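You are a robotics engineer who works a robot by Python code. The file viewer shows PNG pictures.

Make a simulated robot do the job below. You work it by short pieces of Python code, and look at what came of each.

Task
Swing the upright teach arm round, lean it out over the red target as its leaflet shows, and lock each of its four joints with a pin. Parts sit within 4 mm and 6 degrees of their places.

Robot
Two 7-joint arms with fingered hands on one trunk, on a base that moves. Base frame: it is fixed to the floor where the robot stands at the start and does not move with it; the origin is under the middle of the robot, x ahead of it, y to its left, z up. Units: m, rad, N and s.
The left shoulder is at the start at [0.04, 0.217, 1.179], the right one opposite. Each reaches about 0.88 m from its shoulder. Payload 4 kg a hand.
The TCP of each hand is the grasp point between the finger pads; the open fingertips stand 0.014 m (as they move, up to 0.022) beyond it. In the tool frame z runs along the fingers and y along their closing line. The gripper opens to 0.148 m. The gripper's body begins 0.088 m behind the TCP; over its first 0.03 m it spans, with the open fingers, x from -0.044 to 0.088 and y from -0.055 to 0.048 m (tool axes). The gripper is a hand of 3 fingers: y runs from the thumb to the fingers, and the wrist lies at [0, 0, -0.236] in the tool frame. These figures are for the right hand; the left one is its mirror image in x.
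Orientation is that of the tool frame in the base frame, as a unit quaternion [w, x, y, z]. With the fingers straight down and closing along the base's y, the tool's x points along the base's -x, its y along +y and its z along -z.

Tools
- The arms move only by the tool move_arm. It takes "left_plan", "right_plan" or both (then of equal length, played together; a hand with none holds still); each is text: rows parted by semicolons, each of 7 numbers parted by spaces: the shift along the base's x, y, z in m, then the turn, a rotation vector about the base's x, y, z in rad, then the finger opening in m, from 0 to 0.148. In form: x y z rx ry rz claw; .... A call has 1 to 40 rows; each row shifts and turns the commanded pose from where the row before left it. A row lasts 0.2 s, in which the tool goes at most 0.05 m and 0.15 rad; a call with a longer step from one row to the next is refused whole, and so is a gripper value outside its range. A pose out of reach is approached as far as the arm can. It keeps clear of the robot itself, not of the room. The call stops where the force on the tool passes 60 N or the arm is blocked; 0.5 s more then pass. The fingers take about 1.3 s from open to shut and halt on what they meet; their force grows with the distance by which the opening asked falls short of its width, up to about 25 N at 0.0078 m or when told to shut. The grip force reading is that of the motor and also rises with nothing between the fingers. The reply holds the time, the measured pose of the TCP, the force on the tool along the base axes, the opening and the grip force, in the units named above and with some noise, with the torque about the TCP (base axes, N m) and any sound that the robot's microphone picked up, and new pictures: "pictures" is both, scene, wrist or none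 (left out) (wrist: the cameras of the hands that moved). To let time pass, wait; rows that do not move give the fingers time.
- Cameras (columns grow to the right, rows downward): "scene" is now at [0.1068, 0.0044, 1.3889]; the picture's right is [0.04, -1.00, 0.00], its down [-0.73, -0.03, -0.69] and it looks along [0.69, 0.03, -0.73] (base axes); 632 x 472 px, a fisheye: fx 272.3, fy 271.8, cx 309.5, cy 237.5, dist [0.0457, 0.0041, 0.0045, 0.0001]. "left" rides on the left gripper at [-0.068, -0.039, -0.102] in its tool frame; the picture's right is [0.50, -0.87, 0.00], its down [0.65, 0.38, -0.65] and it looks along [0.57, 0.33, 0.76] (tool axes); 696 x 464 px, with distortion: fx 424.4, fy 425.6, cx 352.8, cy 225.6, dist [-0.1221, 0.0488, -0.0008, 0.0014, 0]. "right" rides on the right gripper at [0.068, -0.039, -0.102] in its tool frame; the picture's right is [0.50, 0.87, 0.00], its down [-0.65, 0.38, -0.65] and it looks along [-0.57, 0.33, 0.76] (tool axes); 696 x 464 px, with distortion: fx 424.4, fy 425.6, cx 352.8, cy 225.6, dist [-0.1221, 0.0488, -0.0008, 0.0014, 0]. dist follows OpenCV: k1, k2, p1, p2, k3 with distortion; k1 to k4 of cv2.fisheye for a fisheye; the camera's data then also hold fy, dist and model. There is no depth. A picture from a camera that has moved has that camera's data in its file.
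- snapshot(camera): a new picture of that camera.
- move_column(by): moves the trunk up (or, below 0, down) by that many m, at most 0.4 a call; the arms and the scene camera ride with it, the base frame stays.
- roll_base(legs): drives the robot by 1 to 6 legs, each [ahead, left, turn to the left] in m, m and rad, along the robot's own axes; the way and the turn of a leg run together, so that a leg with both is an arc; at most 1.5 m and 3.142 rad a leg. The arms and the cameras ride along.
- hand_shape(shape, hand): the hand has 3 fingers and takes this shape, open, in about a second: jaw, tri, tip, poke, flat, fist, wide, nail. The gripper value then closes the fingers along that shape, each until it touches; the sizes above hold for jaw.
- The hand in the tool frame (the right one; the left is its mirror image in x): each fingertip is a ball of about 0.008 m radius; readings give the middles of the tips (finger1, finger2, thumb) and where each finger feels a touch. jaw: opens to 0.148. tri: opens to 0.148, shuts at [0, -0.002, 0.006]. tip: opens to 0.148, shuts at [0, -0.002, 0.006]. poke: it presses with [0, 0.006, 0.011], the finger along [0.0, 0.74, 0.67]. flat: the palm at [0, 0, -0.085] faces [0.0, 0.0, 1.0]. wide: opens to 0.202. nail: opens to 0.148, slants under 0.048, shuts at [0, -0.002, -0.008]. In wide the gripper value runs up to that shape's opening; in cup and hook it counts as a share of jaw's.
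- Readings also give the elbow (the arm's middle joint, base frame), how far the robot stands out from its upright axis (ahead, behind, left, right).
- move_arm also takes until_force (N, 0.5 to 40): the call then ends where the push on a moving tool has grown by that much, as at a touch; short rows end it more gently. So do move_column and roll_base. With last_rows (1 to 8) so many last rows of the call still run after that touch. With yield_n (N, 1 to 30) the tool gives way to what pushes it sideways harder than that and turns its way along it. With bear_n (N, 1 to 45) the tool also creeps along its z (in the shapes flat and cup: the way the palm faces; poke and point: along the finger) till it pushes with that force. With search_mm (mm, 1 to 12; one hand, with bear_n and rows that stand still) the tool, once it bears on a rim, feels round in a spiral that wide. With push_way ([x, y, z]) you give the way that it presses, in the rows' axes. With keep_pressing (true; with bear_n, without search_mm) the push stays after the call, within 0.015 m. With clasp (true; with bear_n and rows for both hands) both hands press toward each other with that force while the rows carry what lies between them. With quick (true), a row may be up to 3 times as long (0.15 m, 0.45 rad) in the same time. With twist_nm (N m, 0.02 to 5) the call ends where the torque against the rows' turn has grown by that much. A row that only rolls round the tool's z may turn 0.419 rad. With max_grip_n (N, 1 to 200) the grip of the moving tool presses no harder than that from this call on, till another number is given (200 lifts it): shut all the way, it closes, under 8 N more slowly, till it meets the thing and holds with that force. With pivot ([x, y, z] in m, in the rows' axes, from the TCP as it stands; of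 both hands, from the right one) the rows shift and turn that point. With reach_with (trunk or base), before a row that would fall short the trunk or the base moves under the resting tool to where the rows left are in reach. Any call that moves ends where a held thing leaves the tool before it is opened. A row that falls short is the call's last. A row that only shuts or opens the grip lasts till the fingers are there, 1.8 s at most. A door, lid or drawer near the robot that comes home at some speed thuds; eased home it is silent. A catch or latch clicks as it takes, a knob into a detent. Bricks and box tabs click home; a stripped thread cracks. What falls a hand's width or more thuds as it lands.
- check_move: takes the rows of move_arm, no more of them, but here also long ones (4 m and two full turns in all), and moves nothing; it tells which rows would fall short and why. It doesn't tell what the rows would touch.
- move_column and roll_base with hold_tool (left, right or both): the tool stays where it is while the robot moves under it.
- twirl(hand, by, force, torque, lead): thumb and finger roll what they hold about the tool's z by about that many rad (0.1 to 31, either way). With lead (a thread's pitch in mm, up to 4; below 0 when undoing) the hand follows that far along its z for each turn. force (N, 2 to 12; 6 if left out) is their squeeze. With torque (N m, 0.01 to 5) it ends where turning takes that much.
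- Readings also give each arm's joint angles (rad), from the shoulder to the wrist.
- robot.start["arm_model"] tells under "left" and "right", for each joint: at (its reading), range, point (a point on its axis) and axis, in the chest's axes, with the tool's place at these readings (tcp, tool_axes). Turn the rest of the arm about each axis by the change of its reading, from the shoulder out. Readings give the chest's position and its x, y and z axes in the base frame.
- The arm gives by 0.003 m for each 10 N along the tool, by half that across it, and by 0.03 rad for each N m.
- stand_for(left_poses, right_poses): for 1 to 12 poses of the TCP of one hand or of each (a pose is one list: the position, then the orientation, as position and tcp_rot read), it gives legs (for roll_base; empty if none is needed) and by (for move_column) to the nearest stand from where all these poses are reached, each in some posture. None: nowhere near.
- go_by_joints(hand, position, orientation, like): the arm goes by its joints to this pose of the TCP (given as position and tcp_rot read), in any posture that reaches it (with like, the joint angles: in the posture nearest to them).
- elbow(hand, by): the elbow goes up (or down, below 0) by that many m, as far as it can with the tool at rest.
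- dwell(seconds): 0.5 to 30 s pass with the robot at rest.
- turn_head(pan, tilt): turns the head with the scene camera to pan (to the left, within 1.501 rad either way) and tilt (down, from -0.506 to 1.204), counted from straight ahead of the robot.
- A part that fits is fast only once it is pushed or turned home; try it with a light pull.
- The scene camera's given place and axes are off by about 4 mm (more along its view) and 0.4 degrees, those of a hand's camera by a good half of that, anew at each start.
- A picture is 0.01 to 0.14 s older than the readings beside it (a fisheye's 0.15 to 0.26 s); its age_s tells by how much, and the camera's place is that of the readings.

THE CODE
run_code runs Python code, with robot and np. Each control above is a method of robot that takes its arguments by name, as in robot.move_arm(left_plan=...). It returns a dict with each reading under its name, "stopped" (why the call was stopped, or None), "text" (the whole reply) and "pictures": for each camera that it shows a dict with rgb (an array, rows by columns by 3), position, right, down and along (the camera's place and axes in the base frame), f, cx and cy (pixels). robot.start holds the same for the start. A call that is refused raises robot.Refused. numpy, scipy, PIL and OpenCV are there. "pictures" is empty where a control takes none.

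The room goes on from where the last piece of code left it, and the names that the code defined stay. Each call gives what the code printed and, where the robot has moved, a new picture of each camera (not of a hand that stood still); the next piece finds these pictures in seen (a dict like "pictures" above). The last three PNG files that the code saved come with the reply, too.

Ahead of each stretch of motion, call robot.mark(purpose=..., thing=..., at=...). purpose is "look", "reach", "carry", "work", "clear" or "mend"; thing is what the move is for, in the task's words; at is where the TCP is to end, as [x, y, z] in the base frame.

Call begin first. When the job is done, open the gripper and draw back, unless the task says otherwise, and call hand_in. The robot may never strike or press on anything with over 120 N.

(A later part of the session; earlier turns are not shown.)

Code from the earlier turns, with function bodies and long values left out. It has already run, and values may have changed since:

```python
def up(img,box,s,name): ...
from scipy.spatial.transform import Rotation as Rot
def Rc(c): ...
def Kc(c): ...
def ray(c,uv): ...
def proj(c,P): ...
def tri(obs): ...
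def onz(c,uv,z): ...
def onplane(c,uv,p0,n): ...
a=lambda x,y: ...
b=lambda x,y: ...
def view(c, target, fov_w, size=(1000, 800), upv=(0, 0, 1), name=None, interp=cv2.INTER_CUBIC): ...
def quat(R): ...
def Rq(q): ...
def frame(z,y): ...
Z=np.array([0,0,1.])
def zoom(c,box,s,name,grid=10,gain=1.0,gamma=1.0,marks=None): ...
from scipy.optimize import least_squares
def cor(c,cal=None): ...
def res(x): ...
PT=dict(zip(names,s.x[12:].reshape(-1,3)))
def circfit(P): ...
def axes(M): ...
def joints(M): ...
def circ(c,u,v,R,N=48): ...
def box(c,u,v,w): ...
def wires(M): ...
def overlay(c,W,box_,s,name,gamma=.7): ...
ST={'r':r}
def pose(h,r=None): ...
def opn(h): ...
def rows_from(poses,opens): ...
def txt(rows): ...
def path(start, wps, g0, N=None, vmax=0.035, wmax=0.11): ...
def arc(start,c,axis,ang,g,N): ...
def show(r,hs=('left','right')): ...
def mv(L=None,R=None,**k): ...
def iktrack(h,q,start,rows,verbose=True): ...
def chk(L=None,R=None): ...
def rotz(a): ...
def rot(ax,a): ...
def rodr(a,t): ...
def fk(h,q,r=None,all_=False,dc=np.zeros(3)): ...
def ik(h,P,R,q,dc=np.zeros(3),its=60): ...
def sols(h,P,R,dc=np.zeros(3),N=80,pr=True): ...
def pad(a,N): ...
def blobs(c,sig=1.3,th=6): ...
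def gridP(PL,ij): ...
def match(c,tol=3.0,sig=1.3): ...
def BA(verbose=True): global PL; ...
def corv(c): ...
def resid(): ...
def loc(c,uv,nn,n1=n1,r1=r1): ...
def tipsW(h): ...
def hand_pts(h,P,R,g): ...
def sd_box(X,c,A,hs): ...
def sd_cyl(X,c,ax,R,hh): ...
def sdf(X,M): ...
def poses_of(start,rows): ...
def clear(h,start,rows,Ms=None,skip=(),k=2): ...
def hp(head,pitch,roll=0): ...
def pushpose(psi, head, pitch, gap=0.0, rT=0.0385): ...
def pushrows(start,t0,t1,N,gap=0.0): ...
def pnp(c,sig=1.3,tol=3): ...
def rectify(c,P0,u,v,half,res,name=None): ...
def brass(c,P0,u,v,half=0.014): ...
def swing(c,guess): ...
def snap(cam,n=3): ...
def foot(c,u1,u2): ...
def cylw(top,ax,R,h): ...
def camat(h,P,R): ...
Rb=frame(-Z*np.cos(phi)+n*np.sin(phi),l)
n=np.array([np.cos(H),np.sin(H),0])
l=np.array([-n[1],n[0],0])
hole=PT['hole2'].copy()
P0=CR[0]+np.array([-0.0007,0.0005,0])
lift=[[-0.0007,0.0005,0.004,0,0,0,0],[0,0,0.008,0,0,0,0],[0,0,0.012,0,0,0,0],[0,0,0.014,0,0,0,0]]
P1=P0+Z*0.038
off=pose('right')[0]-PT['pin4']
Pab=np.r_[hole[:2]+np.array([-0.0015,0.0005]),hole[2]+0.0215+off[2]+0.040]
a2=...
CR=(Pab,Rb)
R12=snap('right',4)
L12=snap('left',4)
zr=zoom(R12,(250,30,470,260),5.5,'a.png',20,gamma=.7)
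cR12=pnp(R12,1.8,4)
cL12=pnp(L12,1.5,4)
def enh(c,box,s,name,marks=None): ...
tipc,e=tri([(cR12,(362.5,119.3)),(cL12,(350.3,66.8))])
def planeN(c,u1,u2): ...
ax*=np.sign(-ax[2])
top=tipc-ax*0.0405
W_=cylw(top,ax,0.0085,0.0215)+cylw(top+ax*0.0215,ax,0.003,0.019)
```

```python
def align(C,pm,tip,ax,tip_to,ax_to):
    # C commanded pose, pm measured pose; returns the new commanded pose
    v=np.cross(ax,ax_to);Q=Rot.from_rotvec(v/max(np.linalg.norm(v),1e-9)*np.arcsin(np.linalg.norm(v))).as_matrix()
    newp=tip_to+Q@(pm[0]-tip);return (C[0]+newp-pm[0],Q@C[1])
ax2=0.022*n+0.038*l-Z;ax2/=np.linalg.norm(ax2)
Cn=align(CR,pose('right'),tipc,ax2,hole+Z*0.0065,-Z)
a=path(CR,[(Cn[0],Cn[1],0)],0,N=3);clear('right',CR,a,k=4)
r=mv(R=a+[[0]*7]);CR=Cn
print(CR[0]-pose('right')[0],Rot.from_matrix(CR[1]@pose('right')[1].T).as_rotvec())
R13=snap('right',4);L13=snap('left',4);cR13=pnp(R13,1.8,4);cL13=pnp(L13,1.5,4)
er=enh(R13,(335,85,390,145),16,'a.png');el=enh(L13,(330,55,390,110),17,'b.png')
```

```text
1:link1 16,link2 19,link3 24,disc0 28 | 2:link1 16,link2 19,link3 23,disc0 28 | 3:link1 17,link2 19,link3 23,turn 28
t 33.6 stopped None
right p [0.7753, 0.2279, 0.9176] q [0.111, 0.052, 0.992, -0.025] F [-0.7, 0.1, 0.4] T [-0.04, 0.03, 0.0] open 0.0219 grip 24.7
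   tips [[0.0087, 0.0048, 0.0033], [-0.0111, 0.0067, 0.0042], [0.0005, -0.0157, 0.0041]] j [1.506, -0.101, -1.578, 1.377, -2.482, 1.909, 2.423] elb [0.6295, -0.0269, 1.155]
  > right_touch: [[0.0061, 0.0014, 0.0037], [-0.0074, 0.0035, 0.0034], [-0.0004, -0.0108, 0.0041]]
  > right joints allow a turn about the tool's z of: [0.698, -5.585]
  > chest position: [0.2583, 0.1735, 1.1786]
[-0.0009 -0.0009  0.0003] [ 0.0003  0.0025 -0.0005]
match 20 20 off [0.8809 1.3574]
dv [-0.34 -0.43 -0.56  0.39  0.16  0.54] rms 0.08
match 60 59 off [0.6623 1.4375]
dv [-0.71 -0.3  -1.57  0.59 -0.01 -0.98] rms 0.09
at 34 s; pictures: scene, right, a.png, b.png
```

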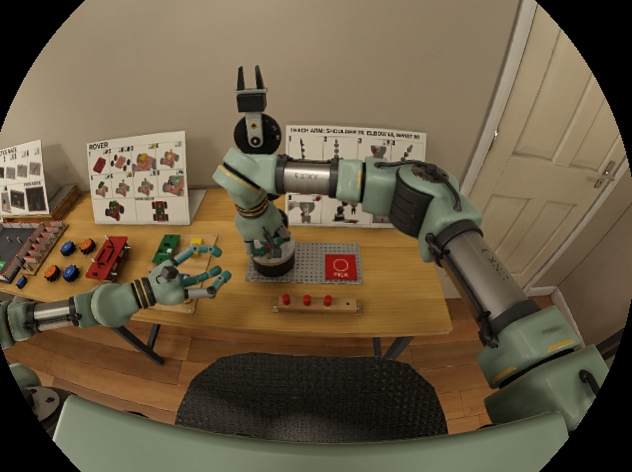

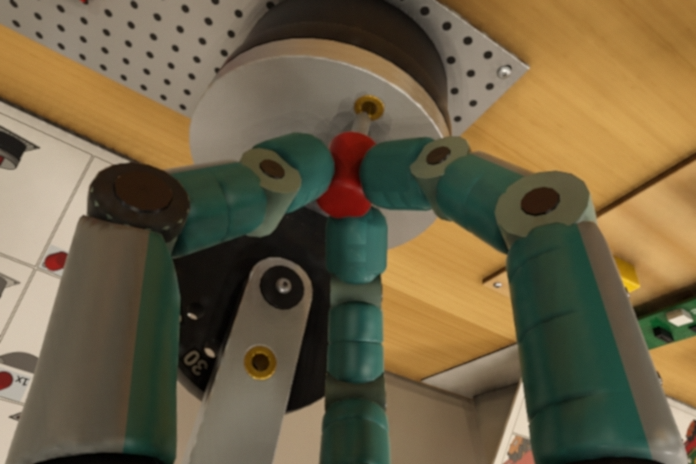

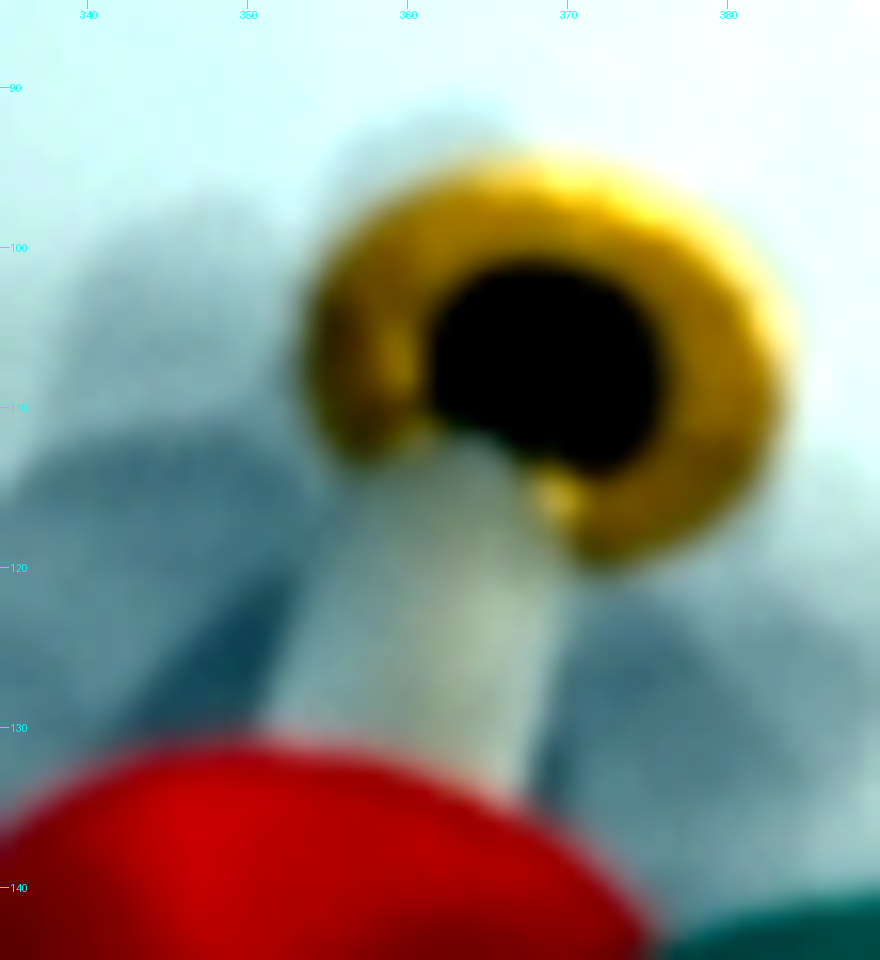

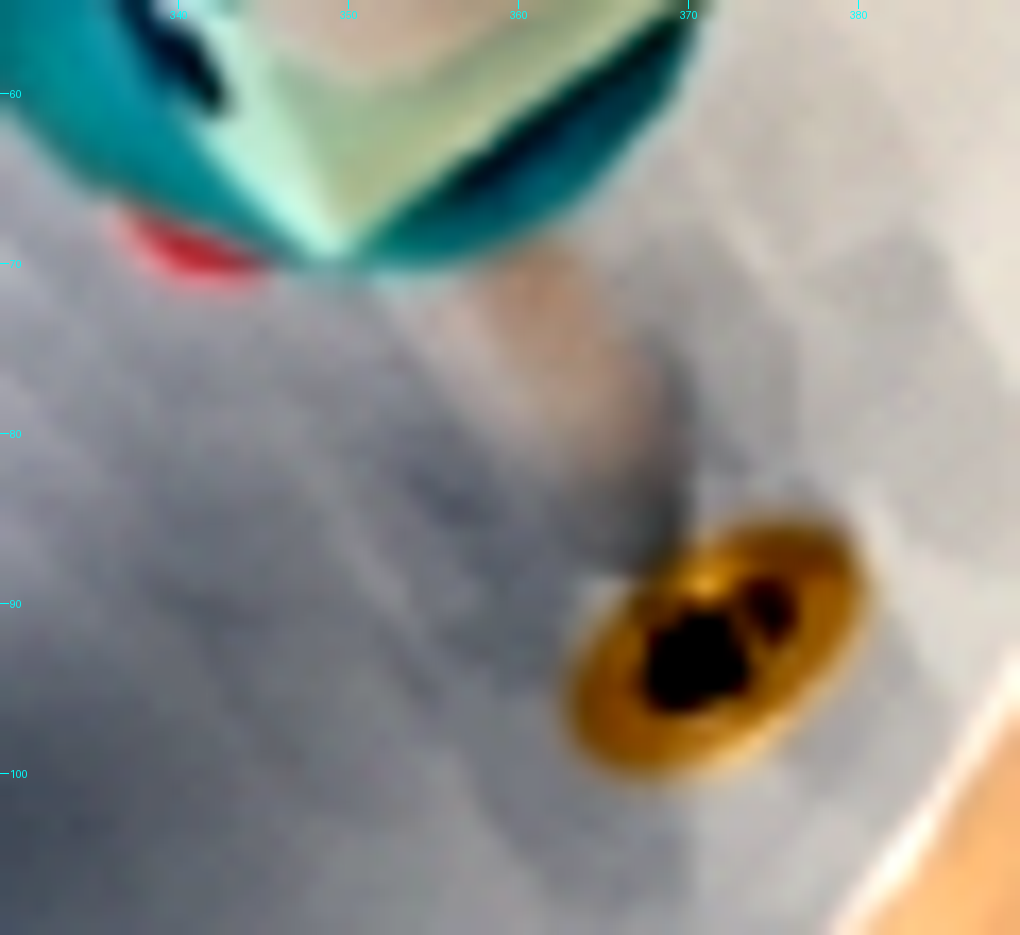

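```python
tipc,e=tri([(cR13,(362.0,119.6)),(cL13,(365,83.3))]);print(tipc,e,'rel hole',(tipc-hole)@np.c_[n,l,Z])
d=hole-tipc;d[2]=0;z_tip0=tipc[2]-hole[2];z_tcp0=pose('right')[0][2]
assert np.linalg.norm(d)<0.003
rows=[list(d-Z*0.001)+[0,0,0,0]]+[[0,0,-0.003,0,0,0,0]]*3+[[0,0,-0.004,0,0,0,0]]*4
robot.mark(purpose="work",thing="pin (into the turntable)",at=list(map(float,pose('right')[0]+d-Z*0.026)))
r=mv(R=rows,until_force=8)
print('went down',z_tcp0-pose('right')[0][2],'tip centre below the top',z_tcp0-pose('right')[0][2]-z_tip0)
R14=snap('right',3);L14=snap('left',3)
zr=zoom(R14,(250,60,470,260),5,'a.png',20,gamma=.7);zl=zoom(L14,(290,0,450,130),7,'b.png',20,gamma=.7)
```

```text
[0.7795 0.2248 0.8808] [array([-0.1,  0.4]), array([0.2, 0.1])] rel hole [ 0.0015 -0.0008  0.0066]
t 35.9 stopped stopped in row 8 (right hand): the force on the tool changed by as much as was asked; the commanded pose now lies on the row's line, as far along as the tool got
right p [0.7745, 0.2283, 0.8972] q [0.11, 0.051, 0.992, -0.026] F [1.1, 0.8, -5.7] T [-0.02, 0.03, -0.03] open 0.0214 grip 24.9
   tips [[0.0087, 0.0048, 0.0033], [-0.0111, 0.0067, 0.0042], [0.0005, -0.0157, 0.0041]] j [1.468, -0.105, -1.595, 1.37, -2.503, 1.883, 2.44] elb [0.6312, -0.0243, 1.1401]
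  > right_touch: [[0.0054, 0.0023, 0.0043], [-0.0082, 0.0022, 0.0034], [-0.0009, -0.0118, 0.0038]]
  > right joints allow a turn about the tool's z of: [0.698, -5.585]
  > chest position: [0.2573, 0.1724, 1.1783]
  > stopped in row 8 (right hand): the force on the tool changed by as much as was asked; the commanded pose now lies on the row's line, as far along as the tool got
went down 0.020399999999999974 tip centre below the top 0.013777593419179057
at 36 s; pictures: scene, right, a.png, b.png
```

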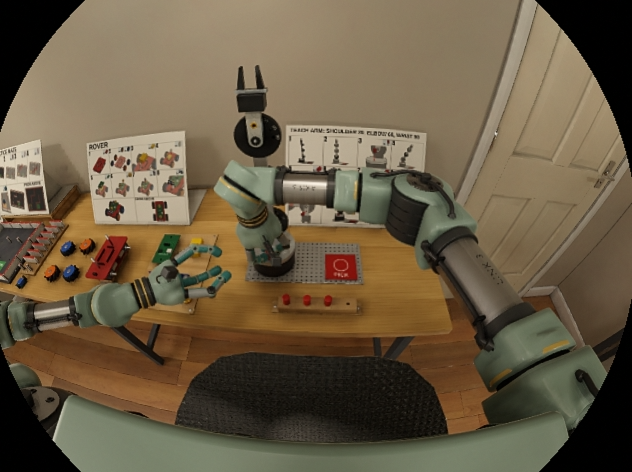

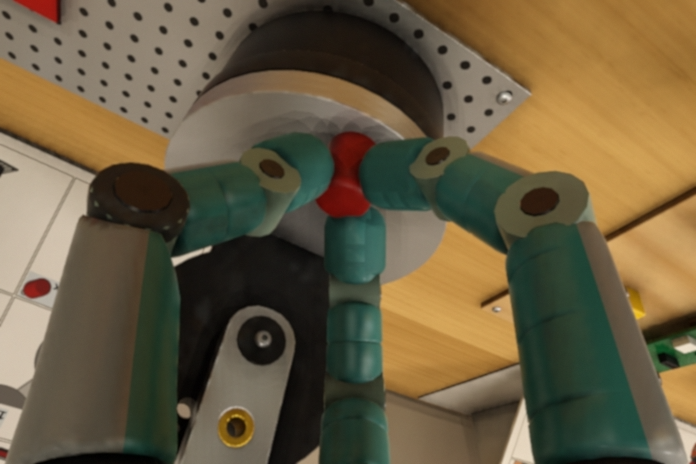

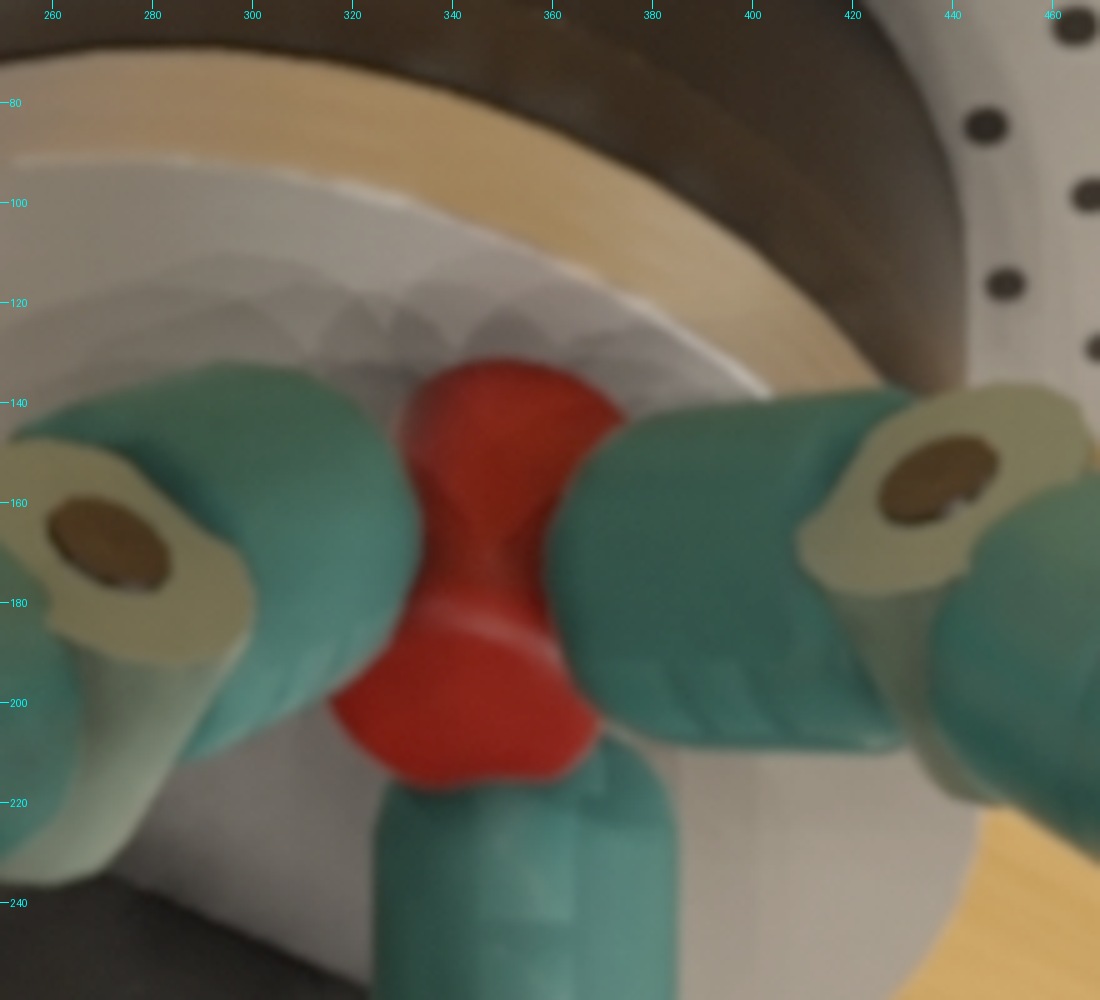

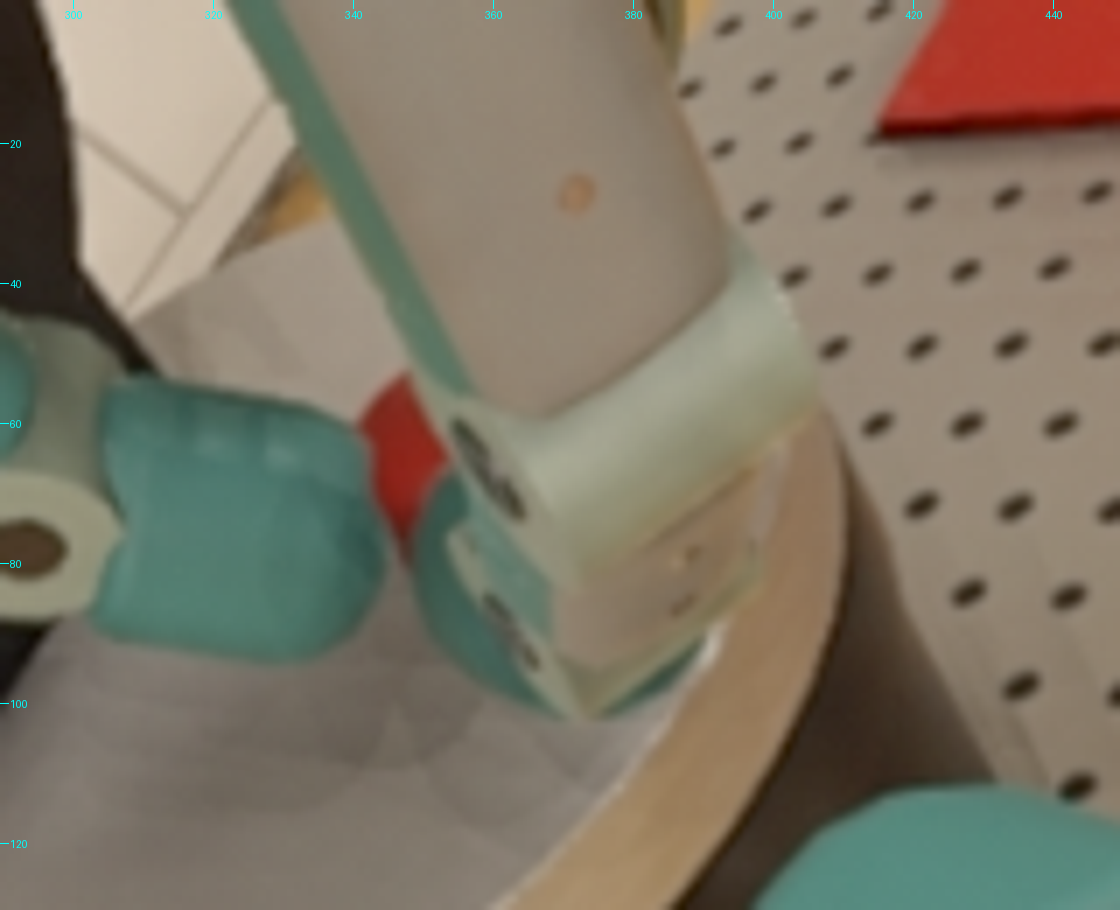

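```python
r=mv(R=[[0]*7]*6,bear_n=17,push_way=[0,0,-1])
print('tip centre below the top',z_tcp0-pose('right')[0][2]-z_tip0)
R15=snap('right',3);L15=snap('left',3)
cR15=pnp(R15,1.8,4);cL15=pnp(L15,1.5,4)
W_=cylw(hole+Z*0.022,-Z,0.0088,0.022)
overlay(cR15,W_,(290,100,420,240),7,'a.png');overlay(cL15,W_,(310,30,420,130),8,'b.png')
```

```text
t 37.3 stopped None
right p [0.7744, 0.23, 0.8929] q [0.115, 0.051, 0.992, -0.024] F [-0.3, 0.4, 16.9] T [-0.1, -0.01, 0.02] open 0.0221 grip 24.5
   tips [[0.0085, 0.0054, 0.0023], [-0.0103, 0.0054, 0.0043], [0.0005, -0.0157, 0.0041]] j [1.456, -0.106, -1.599, 1.363, -2.512, 1.869, 2.443] elb [0.6297, -0.024, 1.1346]
  > left_mean force: [0.01, 0.09, -0.26]
  > right_mean force: [0.63, 0.63, 9.56]
  > right_touch: [[0.0065, 0.002, 0.0052], [-0.0081, 0.0034, 0.0027], [-0.0014, -0.0117, 0.0034]]
  > right joints allow a turn about the tool's z of: [0.698, -5.76]
  > chest position: [0.2545, 0.1724, 1.1788]
  > heard: snap
tip centre below the top 0.018077593419179028
match 13 12 off [2.9388 0.1551]
dv [-1.31 -0.21 -0.3  -0.16 -0.29 -1.25] rms 0.09
match 59 56 off [ 0.5087 -0.4019]
dv [-0.19  0.42 -0.03  0.21 -0.58 -0.33] rms 0.09
at 37 s; pictures: scene, right, a.png, b.png
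```

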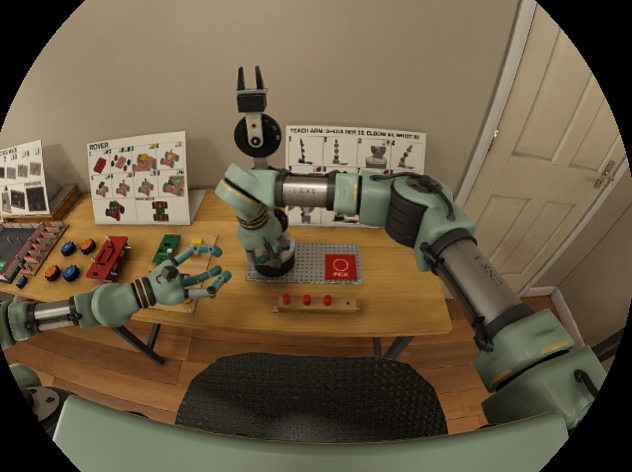

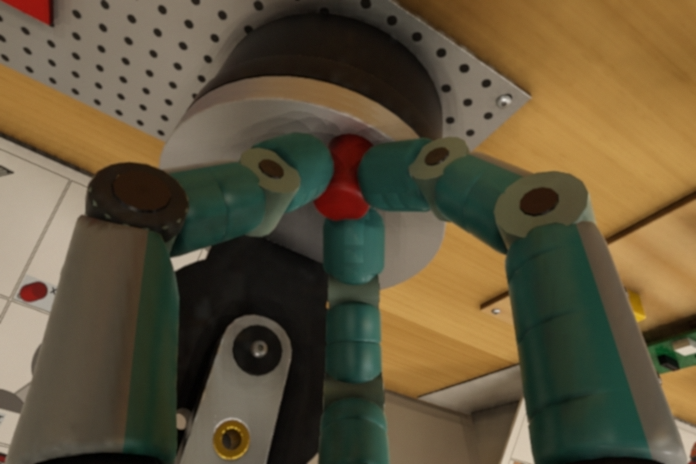

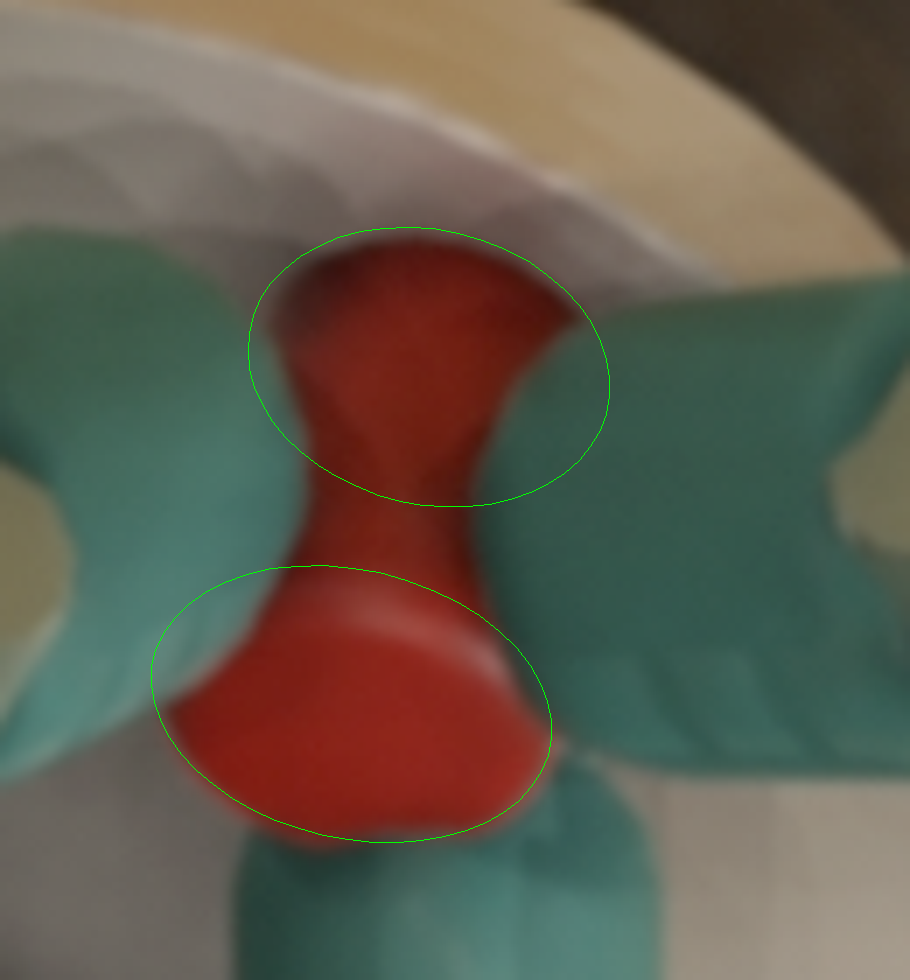

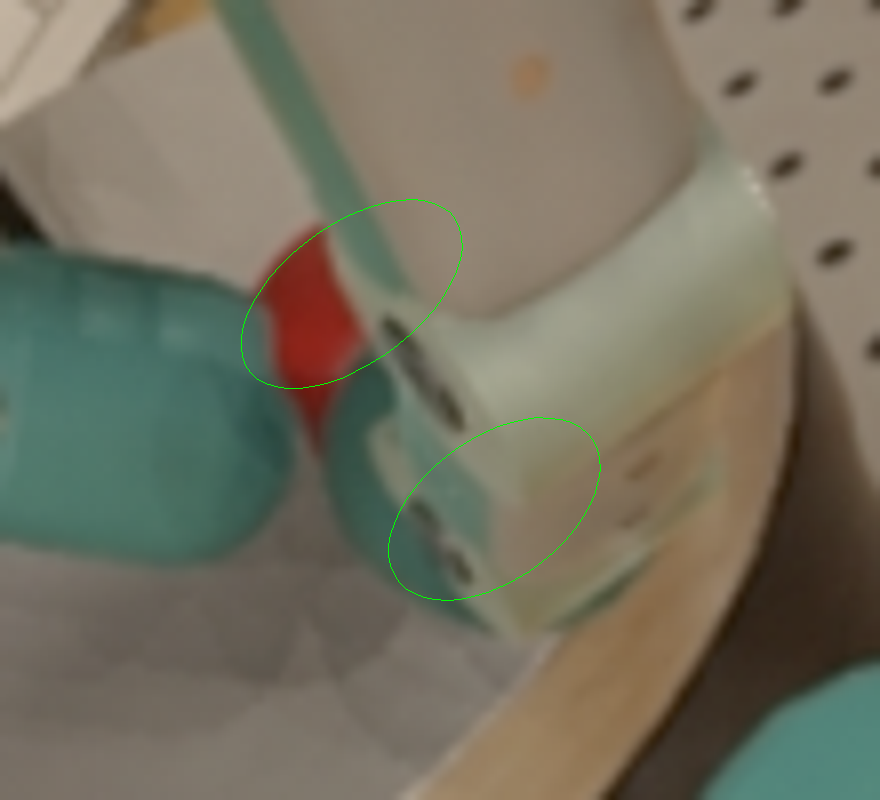

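```python
r=mv(R=[[0]*7]*5,bear_n=5,push_way=[0,0,1])
print('tip centre below the top',z_tcp0-pose('right')[0][2]-z_tip0)
L16=snap('left',3);cL16=pnp(L16,1.5,4);R16=snap('right',3);cR16=pnp(R16,1.8,4)
overlay(cR16,W_,(290,100,420,240),5,'a.png');overlay(cL16,W_,(310,30,420,130),6,'b.png')
```

```text
t 38.6 stopped None
right p [0.7751, 0.2283, 0.8977] q [0.11, 0.052, 0.992, -0.026] F [1.4, 1.6, -2.6] T [0.01, 0.0, 0.03] open 0.0218 grip 25.0
   tips [[0.0096, 0.0044, 0.0029], [-0.0103, 0.0054, 0.0043], [0.0005, -0.0157, 0.0041]] j [1.468, -0.103, -1.593, 1.374, -2.499, 1.881, 2.442] elb [0.6289, -0.0237, 1.1427]
  > left_mean force: [0.03, 0.4, 0.08]
  > right_mean force: [1.16, 1.52, -0.34]
  > right_touch: [[0.006, 0.0017, 0.004], [-0.0076, 0.0029, 0.0028], [-0.0009, -0.012, 0.0044]]
  > right joints allow a turn about the tool's z of: [0.698, -5.585]
  > chest position: [0.2594, 0.1718, 1.1787]
tip centre below the top 0.013277593419179001
match 57 57 off [-0.0349  0.4428]
dv [-0.31 -0.53  0.44  0.03  1.04  0.57] rms 0.1
match 16 13 off [3.8914 1.4617]
dv [-1.22 -0.41 -0.91  0.57 -1.74 -0.2 ] rms 0.08
at 39 s; pictures: scene, right, a.png, b.png
```

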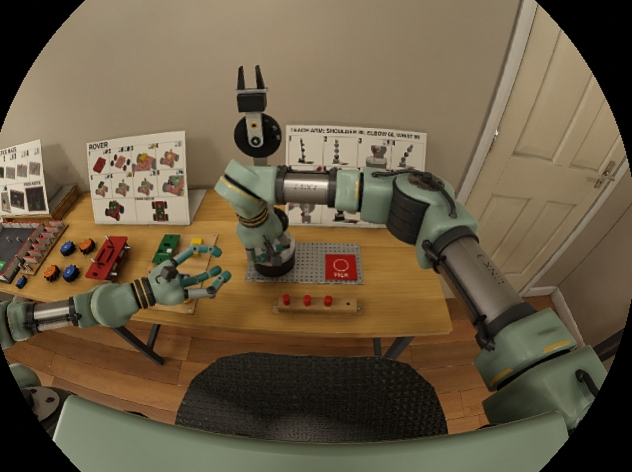

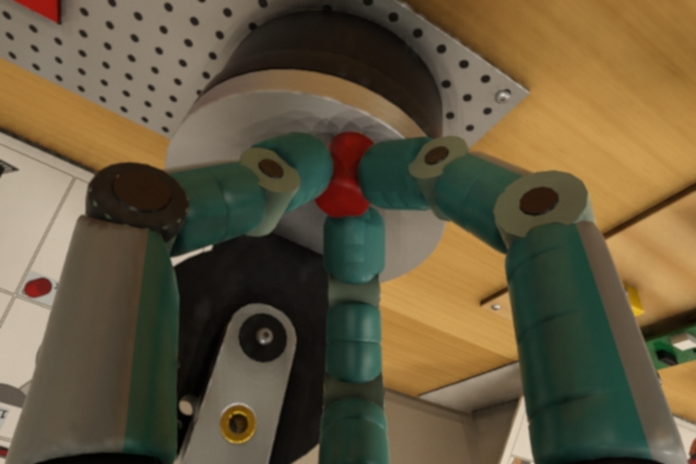

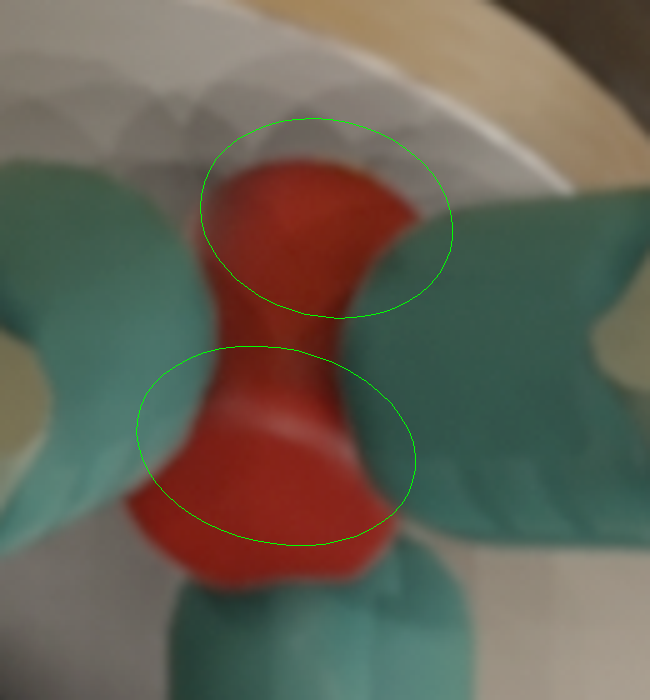

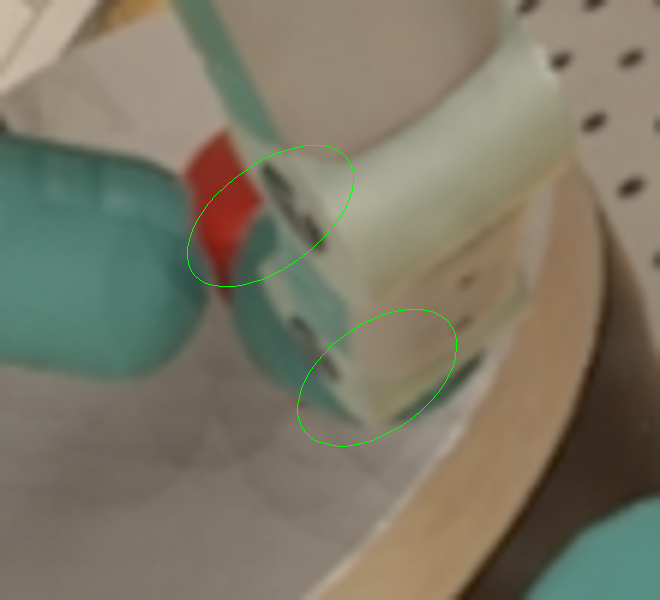

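```python
def step(h,d,g=0.0,**k):
    r=robot.move_arm(**{h+'_plan':txt([list(d)+[0,0,0,g],[0]*6+[g],[0]*6+[g]])},**k);ST['r']=r
    ex=[ln for ln in r['text'].split('\n') if ln.startswith(('heard','stopped'))]
    return np.array(r[h+'_position']),np.array(r.get(h+'_mean force',r[h+'_wrist_force'])),ex
for i in range(3):
    p_,F,ex=step('right',Z*0.001);print(round((z_tcp0-p_[2]-z_tip0)*1000,1),p_,F,ex)
    if F[2]<-5: break
L17=snap('left',3);cL17=pnp(L17,1.5,4);R17=snap('right',3);cR17=pnp(R17,1.8,4)
overlay(cR17,W_,(290,100,420,240),5,'a.png');overlay(cL17,W_,(310,30,420,130),6,'b.png')
```

```text
13.4 [0.7749 0.2283 0.8976] [ 1.98  1.38 -3.09] []
13.1 [0.7753 0.2285 0.8979] [ 0.52  0.87 -5.9 ] []
match 58 58 off [-0.0038  0.1731]
dv [-0.35 -0.44  0.57 -0.18  1.12  0.6 ] rms 0.09
match 16 15 off [2.6947 0.2043]
dv [-0.79 -0.12 -1.06 -0.02 -0.01 -2.17] rms 0.07
at 40 s; pictures: scene, a.png, b.png
```

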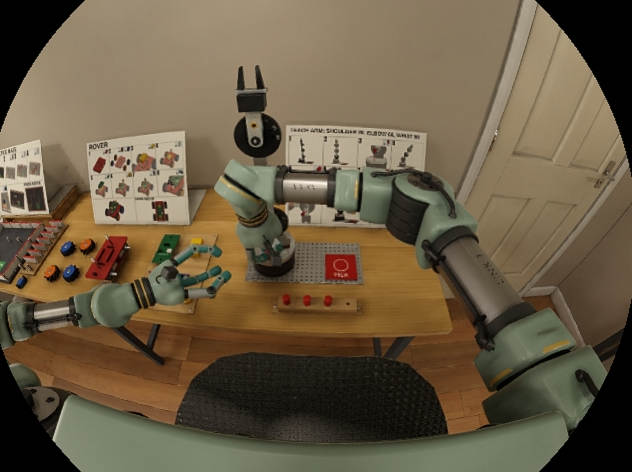

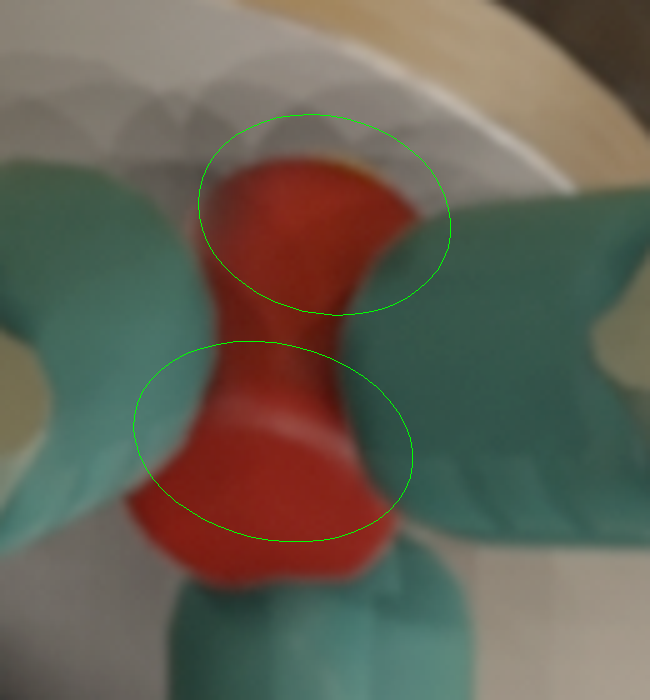

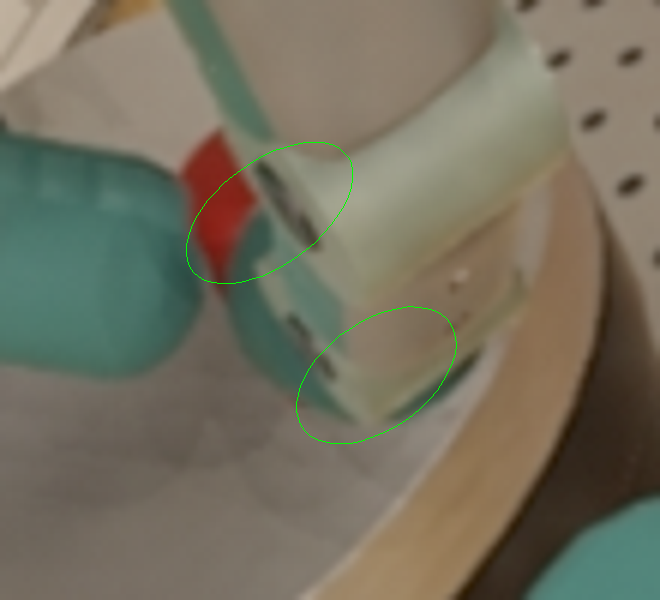

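```python
for i in range(10):
    p_,F,ex=step('right',-Z*0.0015);print(round((z_tcp0-p_[2]-z_tip0)*1000,1),p_,F,ex)
    if F[2]>12: break
L18=snap('left',3);cL18=pnp(L18,1.5,4);R18=snap('right',3);cR18=pnp(R18,1.8,4)
overlay(cR18,W_,(290,100,420,240),5,'a.png');overlay(cL18,W_,(310,30,420,130),6,'b.png')
```

```text
13.0 [0.7751 0.2282 0.898 ] [ 1.17  1.76 -4.37] []
13.2 [0.7748 0.2284 0.8978] [ 1.34  1.39 -0.37] []
13.6 [0.7726 0.229  0.8974] [2.04 1.97 2.29] []
13.9 [0.7729 0.2294 0.8971] [0.96 0.84 5.83] []
15.0 [0.7748 0.2295 0.896 ] [0.45 0.73 6.69] []
16.6 [0.7732 0.2295 0.8944] [0.22 1.41 6.69] []
17.4 [0.7748 0.2304 0.8936] [1.15 1.37 7.53] []
17.7 [0.7746 0.2304 0.8933] [1.4  1.7  8.22] []
18.8 [0.7744 0.2303 0.8922] [ 0.57  1.52 11.88] []
19.0 [0.7743 0.2305 0.892 ] [ 1.51  1.07 13.76] []
match 57 56 off [ 1.4533 -0.3733]
dv [-0.46  0.39  0.02 -0.15 -0.99 -2.73] rms 0.08
match 13 12 off [ 3.6948 -1.2746]
dv [-1.22  0.72 -0.55 -0.79 -2.03  0.03] rms 0.07
at 47 s; pictures: scene, right, a.png, b.png
```

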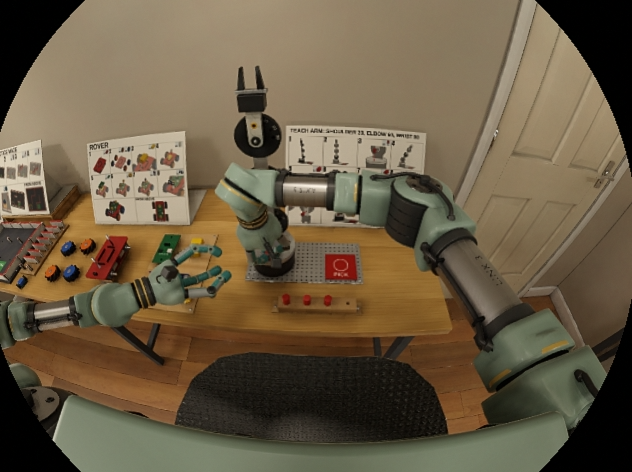

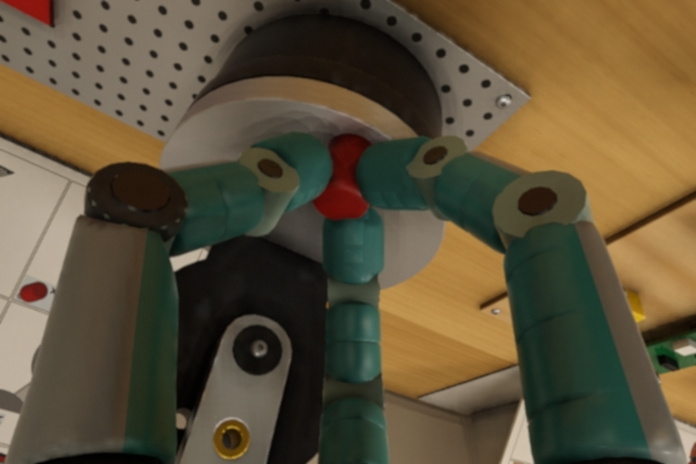

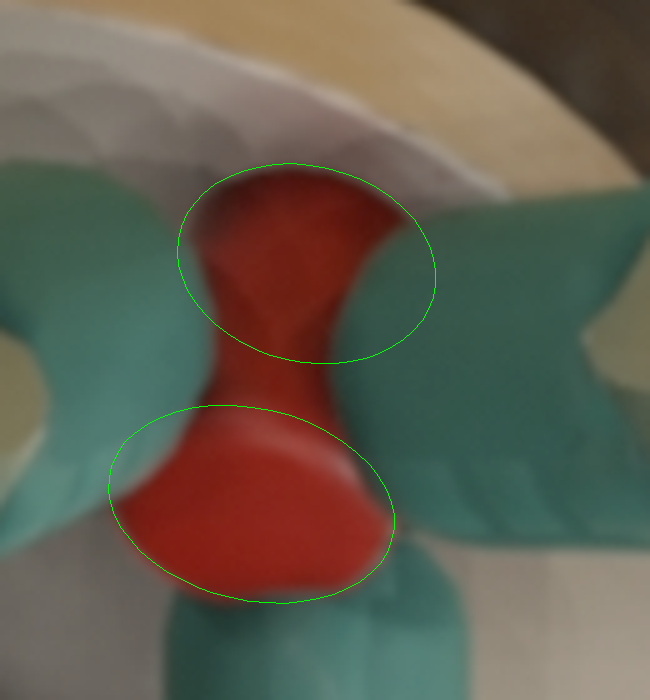

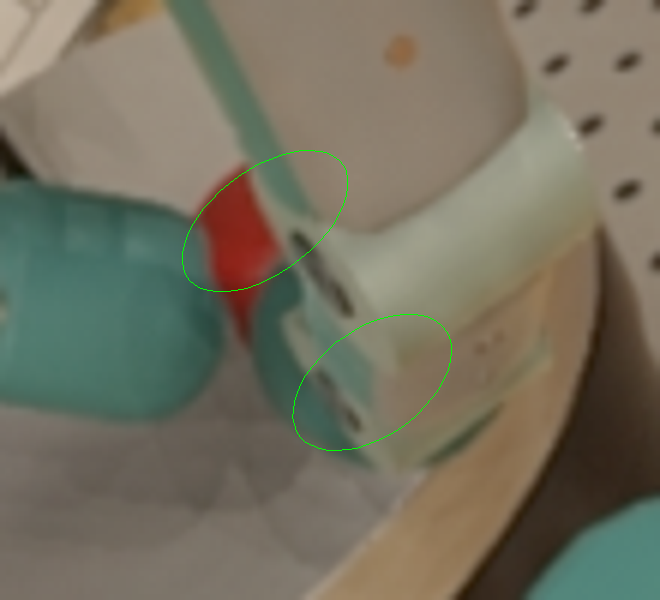

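```python
for i in range(4):
    p_,F,ex=step('right',-Z*0.0012);print(round((z_tcp0-p_[2]-z_tip0)*1000,1),p_,F,ex)
    if F[2]>17.5: break
print(ST['r']['text'])
```

```text
19.2 [0.7743 0.2306 0.8918] [ 1.34  1.19 15.63] []
18.6 [0.7736 0.2299 0.8924] [ 0.89  0.8  18.03] []
time_s: 48.6
left_position: [0.7066, 0.3306, 0.9357]
left_tcp_rot: [0.539, 0.369, 0.703, -0.28]
left_wrist_force: [-0.7, 0.7, 0.1]
left_mean force: [0.19, -0.17, 0.11]
left_wrist_torque: [-0.05, 0.01, 0.01]
left_opening: 0.0409
left_gripper_force: 0.0
left_shape: jaw
left_fingertips: [[-0.0231, 0.0139, 0.005], [0.0238, 0.0149, 0.0067], [-0.0001, -0.0277, 0.0067]]
left_joint angles: [0.778, 1.389, -1.41, 2.25, -1.306, -0.176, -2.244]
left_elbow: [0.4306, 0.7232, 1.1154]
right_position: [0.7736, 0.2299, 0.8924]
right_tcp_rot: [0.114, 0.052, 0.992, -0.024]
right_wrist_force: [1.3, 0.0, 17.7]
right_mean force: [0.89, 0.8, 18.03]
right_wrist_torque: [-0.1, 0.05, 0.0]
right_opening: 0.0226
right_gripper_force: 25.5
right_shape: jaw
right_fingertips: [[0.0097, 0.0043, 0.002], [-0.0111, 0.006, 0.003], [-0.0003, -0.0175, 0.0035]]
right_touch: [[0.0057, 0.0007, 0.0051], [-0.0077, 0.0034, 0.0032], [-0.0005, -0.013, 0.0038]]
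right_joint angles: [1.456, -0.106, -1.599, 1.363, -2.512, 1.869, 2.443]
right_elbow: [0.6326, -0.0221, 1.1378]
right joints allow a turn about the tool's z of: [0.698, -5.76]
trunk travel left (down, up): [-0.351, 0.155]
robot x, y, heading: [0.2501, 0.1676, -0.119]
stands out: [0.556, 0.276, 0.642, 0.276]
chest position: [0.2564, 0.1724, 1.1793]
chest axes: [[0.9931, -0.117, -0.0021], [0.117, 0.9931, -0.0021], [0.0023, 0.0018, 1.0]]
head pan, tilt: [0.04, 0.81]
at 49 s; pictures: scene
```

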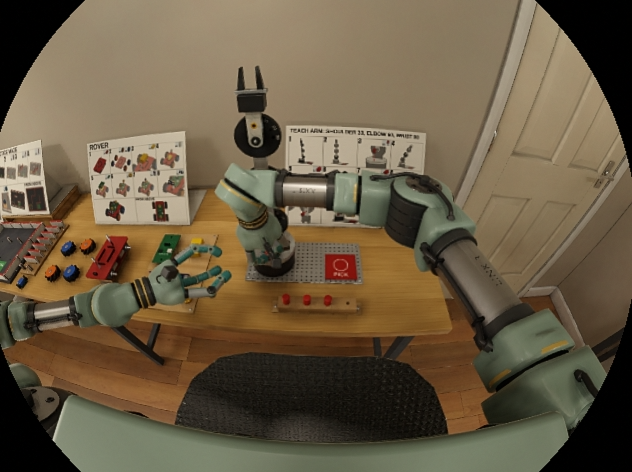

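```python
p_,F,ex=step('right',Z*0.007);print(round((z_tcp0-p_[2]-z_tip0)*1000,1),p_,F,ex)
d0=z_tcp0-p_[2]-z_tip0
for i in range(6):
    p_,F,ex=step('right',Z*0.0013);print(round((z_tcp0-p_[2]-z_tip0)*1000,1),p_,F,ex)
    if F[2]<-8.5 or d0-(z_tcp0-p_[2]-z_tip0)>0.0025: break
R19=snap('right',3);cR19=pnp(R19,1.8,4);L19=snap('left',3);cL19=pnp(L19,1.5,4)
overlay(cR19,W_,(290,100,420,240),5,'a.png');overlay(cL19,W_,(310,30,420,130),6,'b.png')
```

```text
18.1 [0.7737 0.2297 0.8929] [0.33 1.29 6.72] []
17.4 [0.774  0.2293 0.8936] [1.76 1.55 3.24] []
17.2 [0.7741 0.229  0.8938] [1.13 1.95 1.49] []
17.2 [0.7742 0.2294 0.8938] [2.22 2.72 0.29] []
17.0 [0.7744 0.2295 0.894 ] [ 0.66  1.28 -3.07] []
16.7 [0.7743 0.2297 0.8943] [ 1.11  0.7  -6.12] []
15.9 [0.7743 0.2289 0.8951] [ 1.51  1.58 -7.77] []
match 14 14 off [0.7085 3.9113]
dv [-0.11 -1.46 -0.55  1.81 -0.09  0.4 ] rms 0.06
match 58 56 off [ 0.0383 -0.6604]
dv [-0.34  0.28  0.18 -0.66  1.23 -0.58] rms 0.1
at 54 s; pictures: scene, right, a.png, b.png
```

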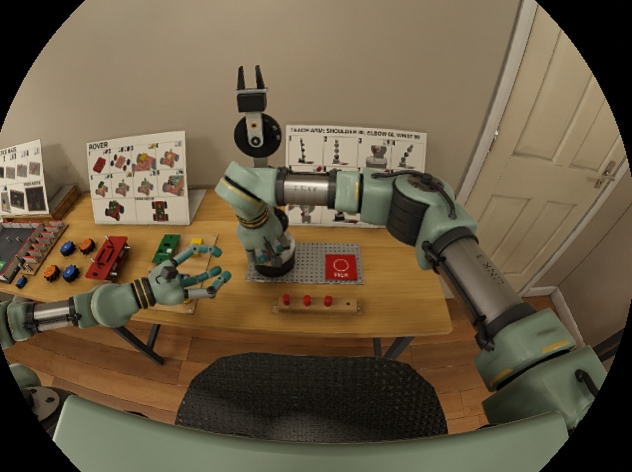

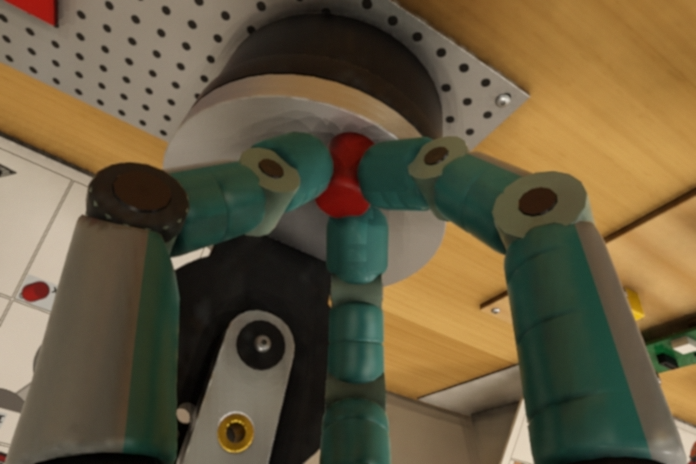

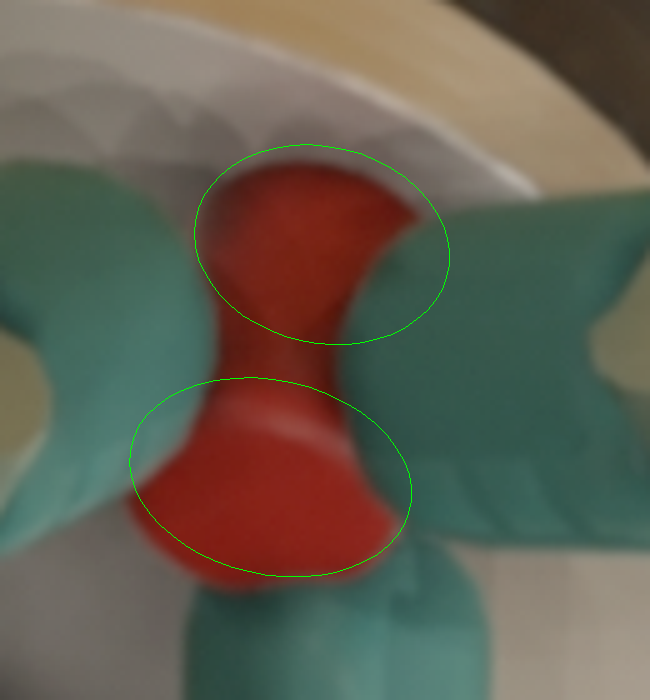

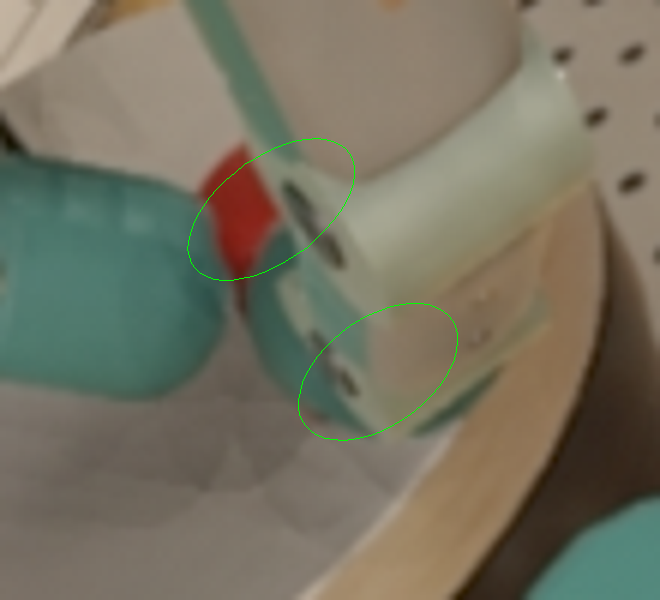

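```python
robot.mark(purpose="mend",thing="pin in the turntable (lift clear and press home again)",at=[0.7743,0.2295,0.893])
r=mv(R=[[0.0002,0.0002,0.004,0,0,0,0]]*4+[[0]*7]*2)
print('depth',z_tcp0-pose('right')[0][2]-z_tip0)
R20=snap('right',3);zoom(R20,(290,80,420,240),5,'a.png',gamma=.7)
```

```text
t 55.0 stopped None
right p [0.7745, 0.2298, 0.913] q [0.111, 0.052, 0.992, -0.024] F [-0.7, -0.3, -0.3] T [0.01, 0.01, 0.0] open 0.0215 grip 25.8
   tips [[0.0091, 0.0051, 0.0032], [-0.011, 0.007, 0.0025], [-0.0002, -0.0166, 0.0043]] j [1.499, -0.103, -1.583, 1.375, -2.48, 1.901, 2.429] elb [0.6314, -0.0211, 1.1527]
  > left_mean force: [-0.05, -0.08, 0.14]
  > right_mean force: [-0.14, -0.41, 0.18]
  > right_touch: [[0.0067, 0.0012, 0.004], [-0.0079, 0.0025, 0.003], [-0.0009, -0.0118, 0.0035]]
  > right joints allow a turn about the tool's z of: [0.698, -5.585]
  > chest position: [0.2582, 0.1737, 1.1789]
  > heard: pop
depth -0.002022406580820979
at 55 s; pictures: scene, right, a.png
```

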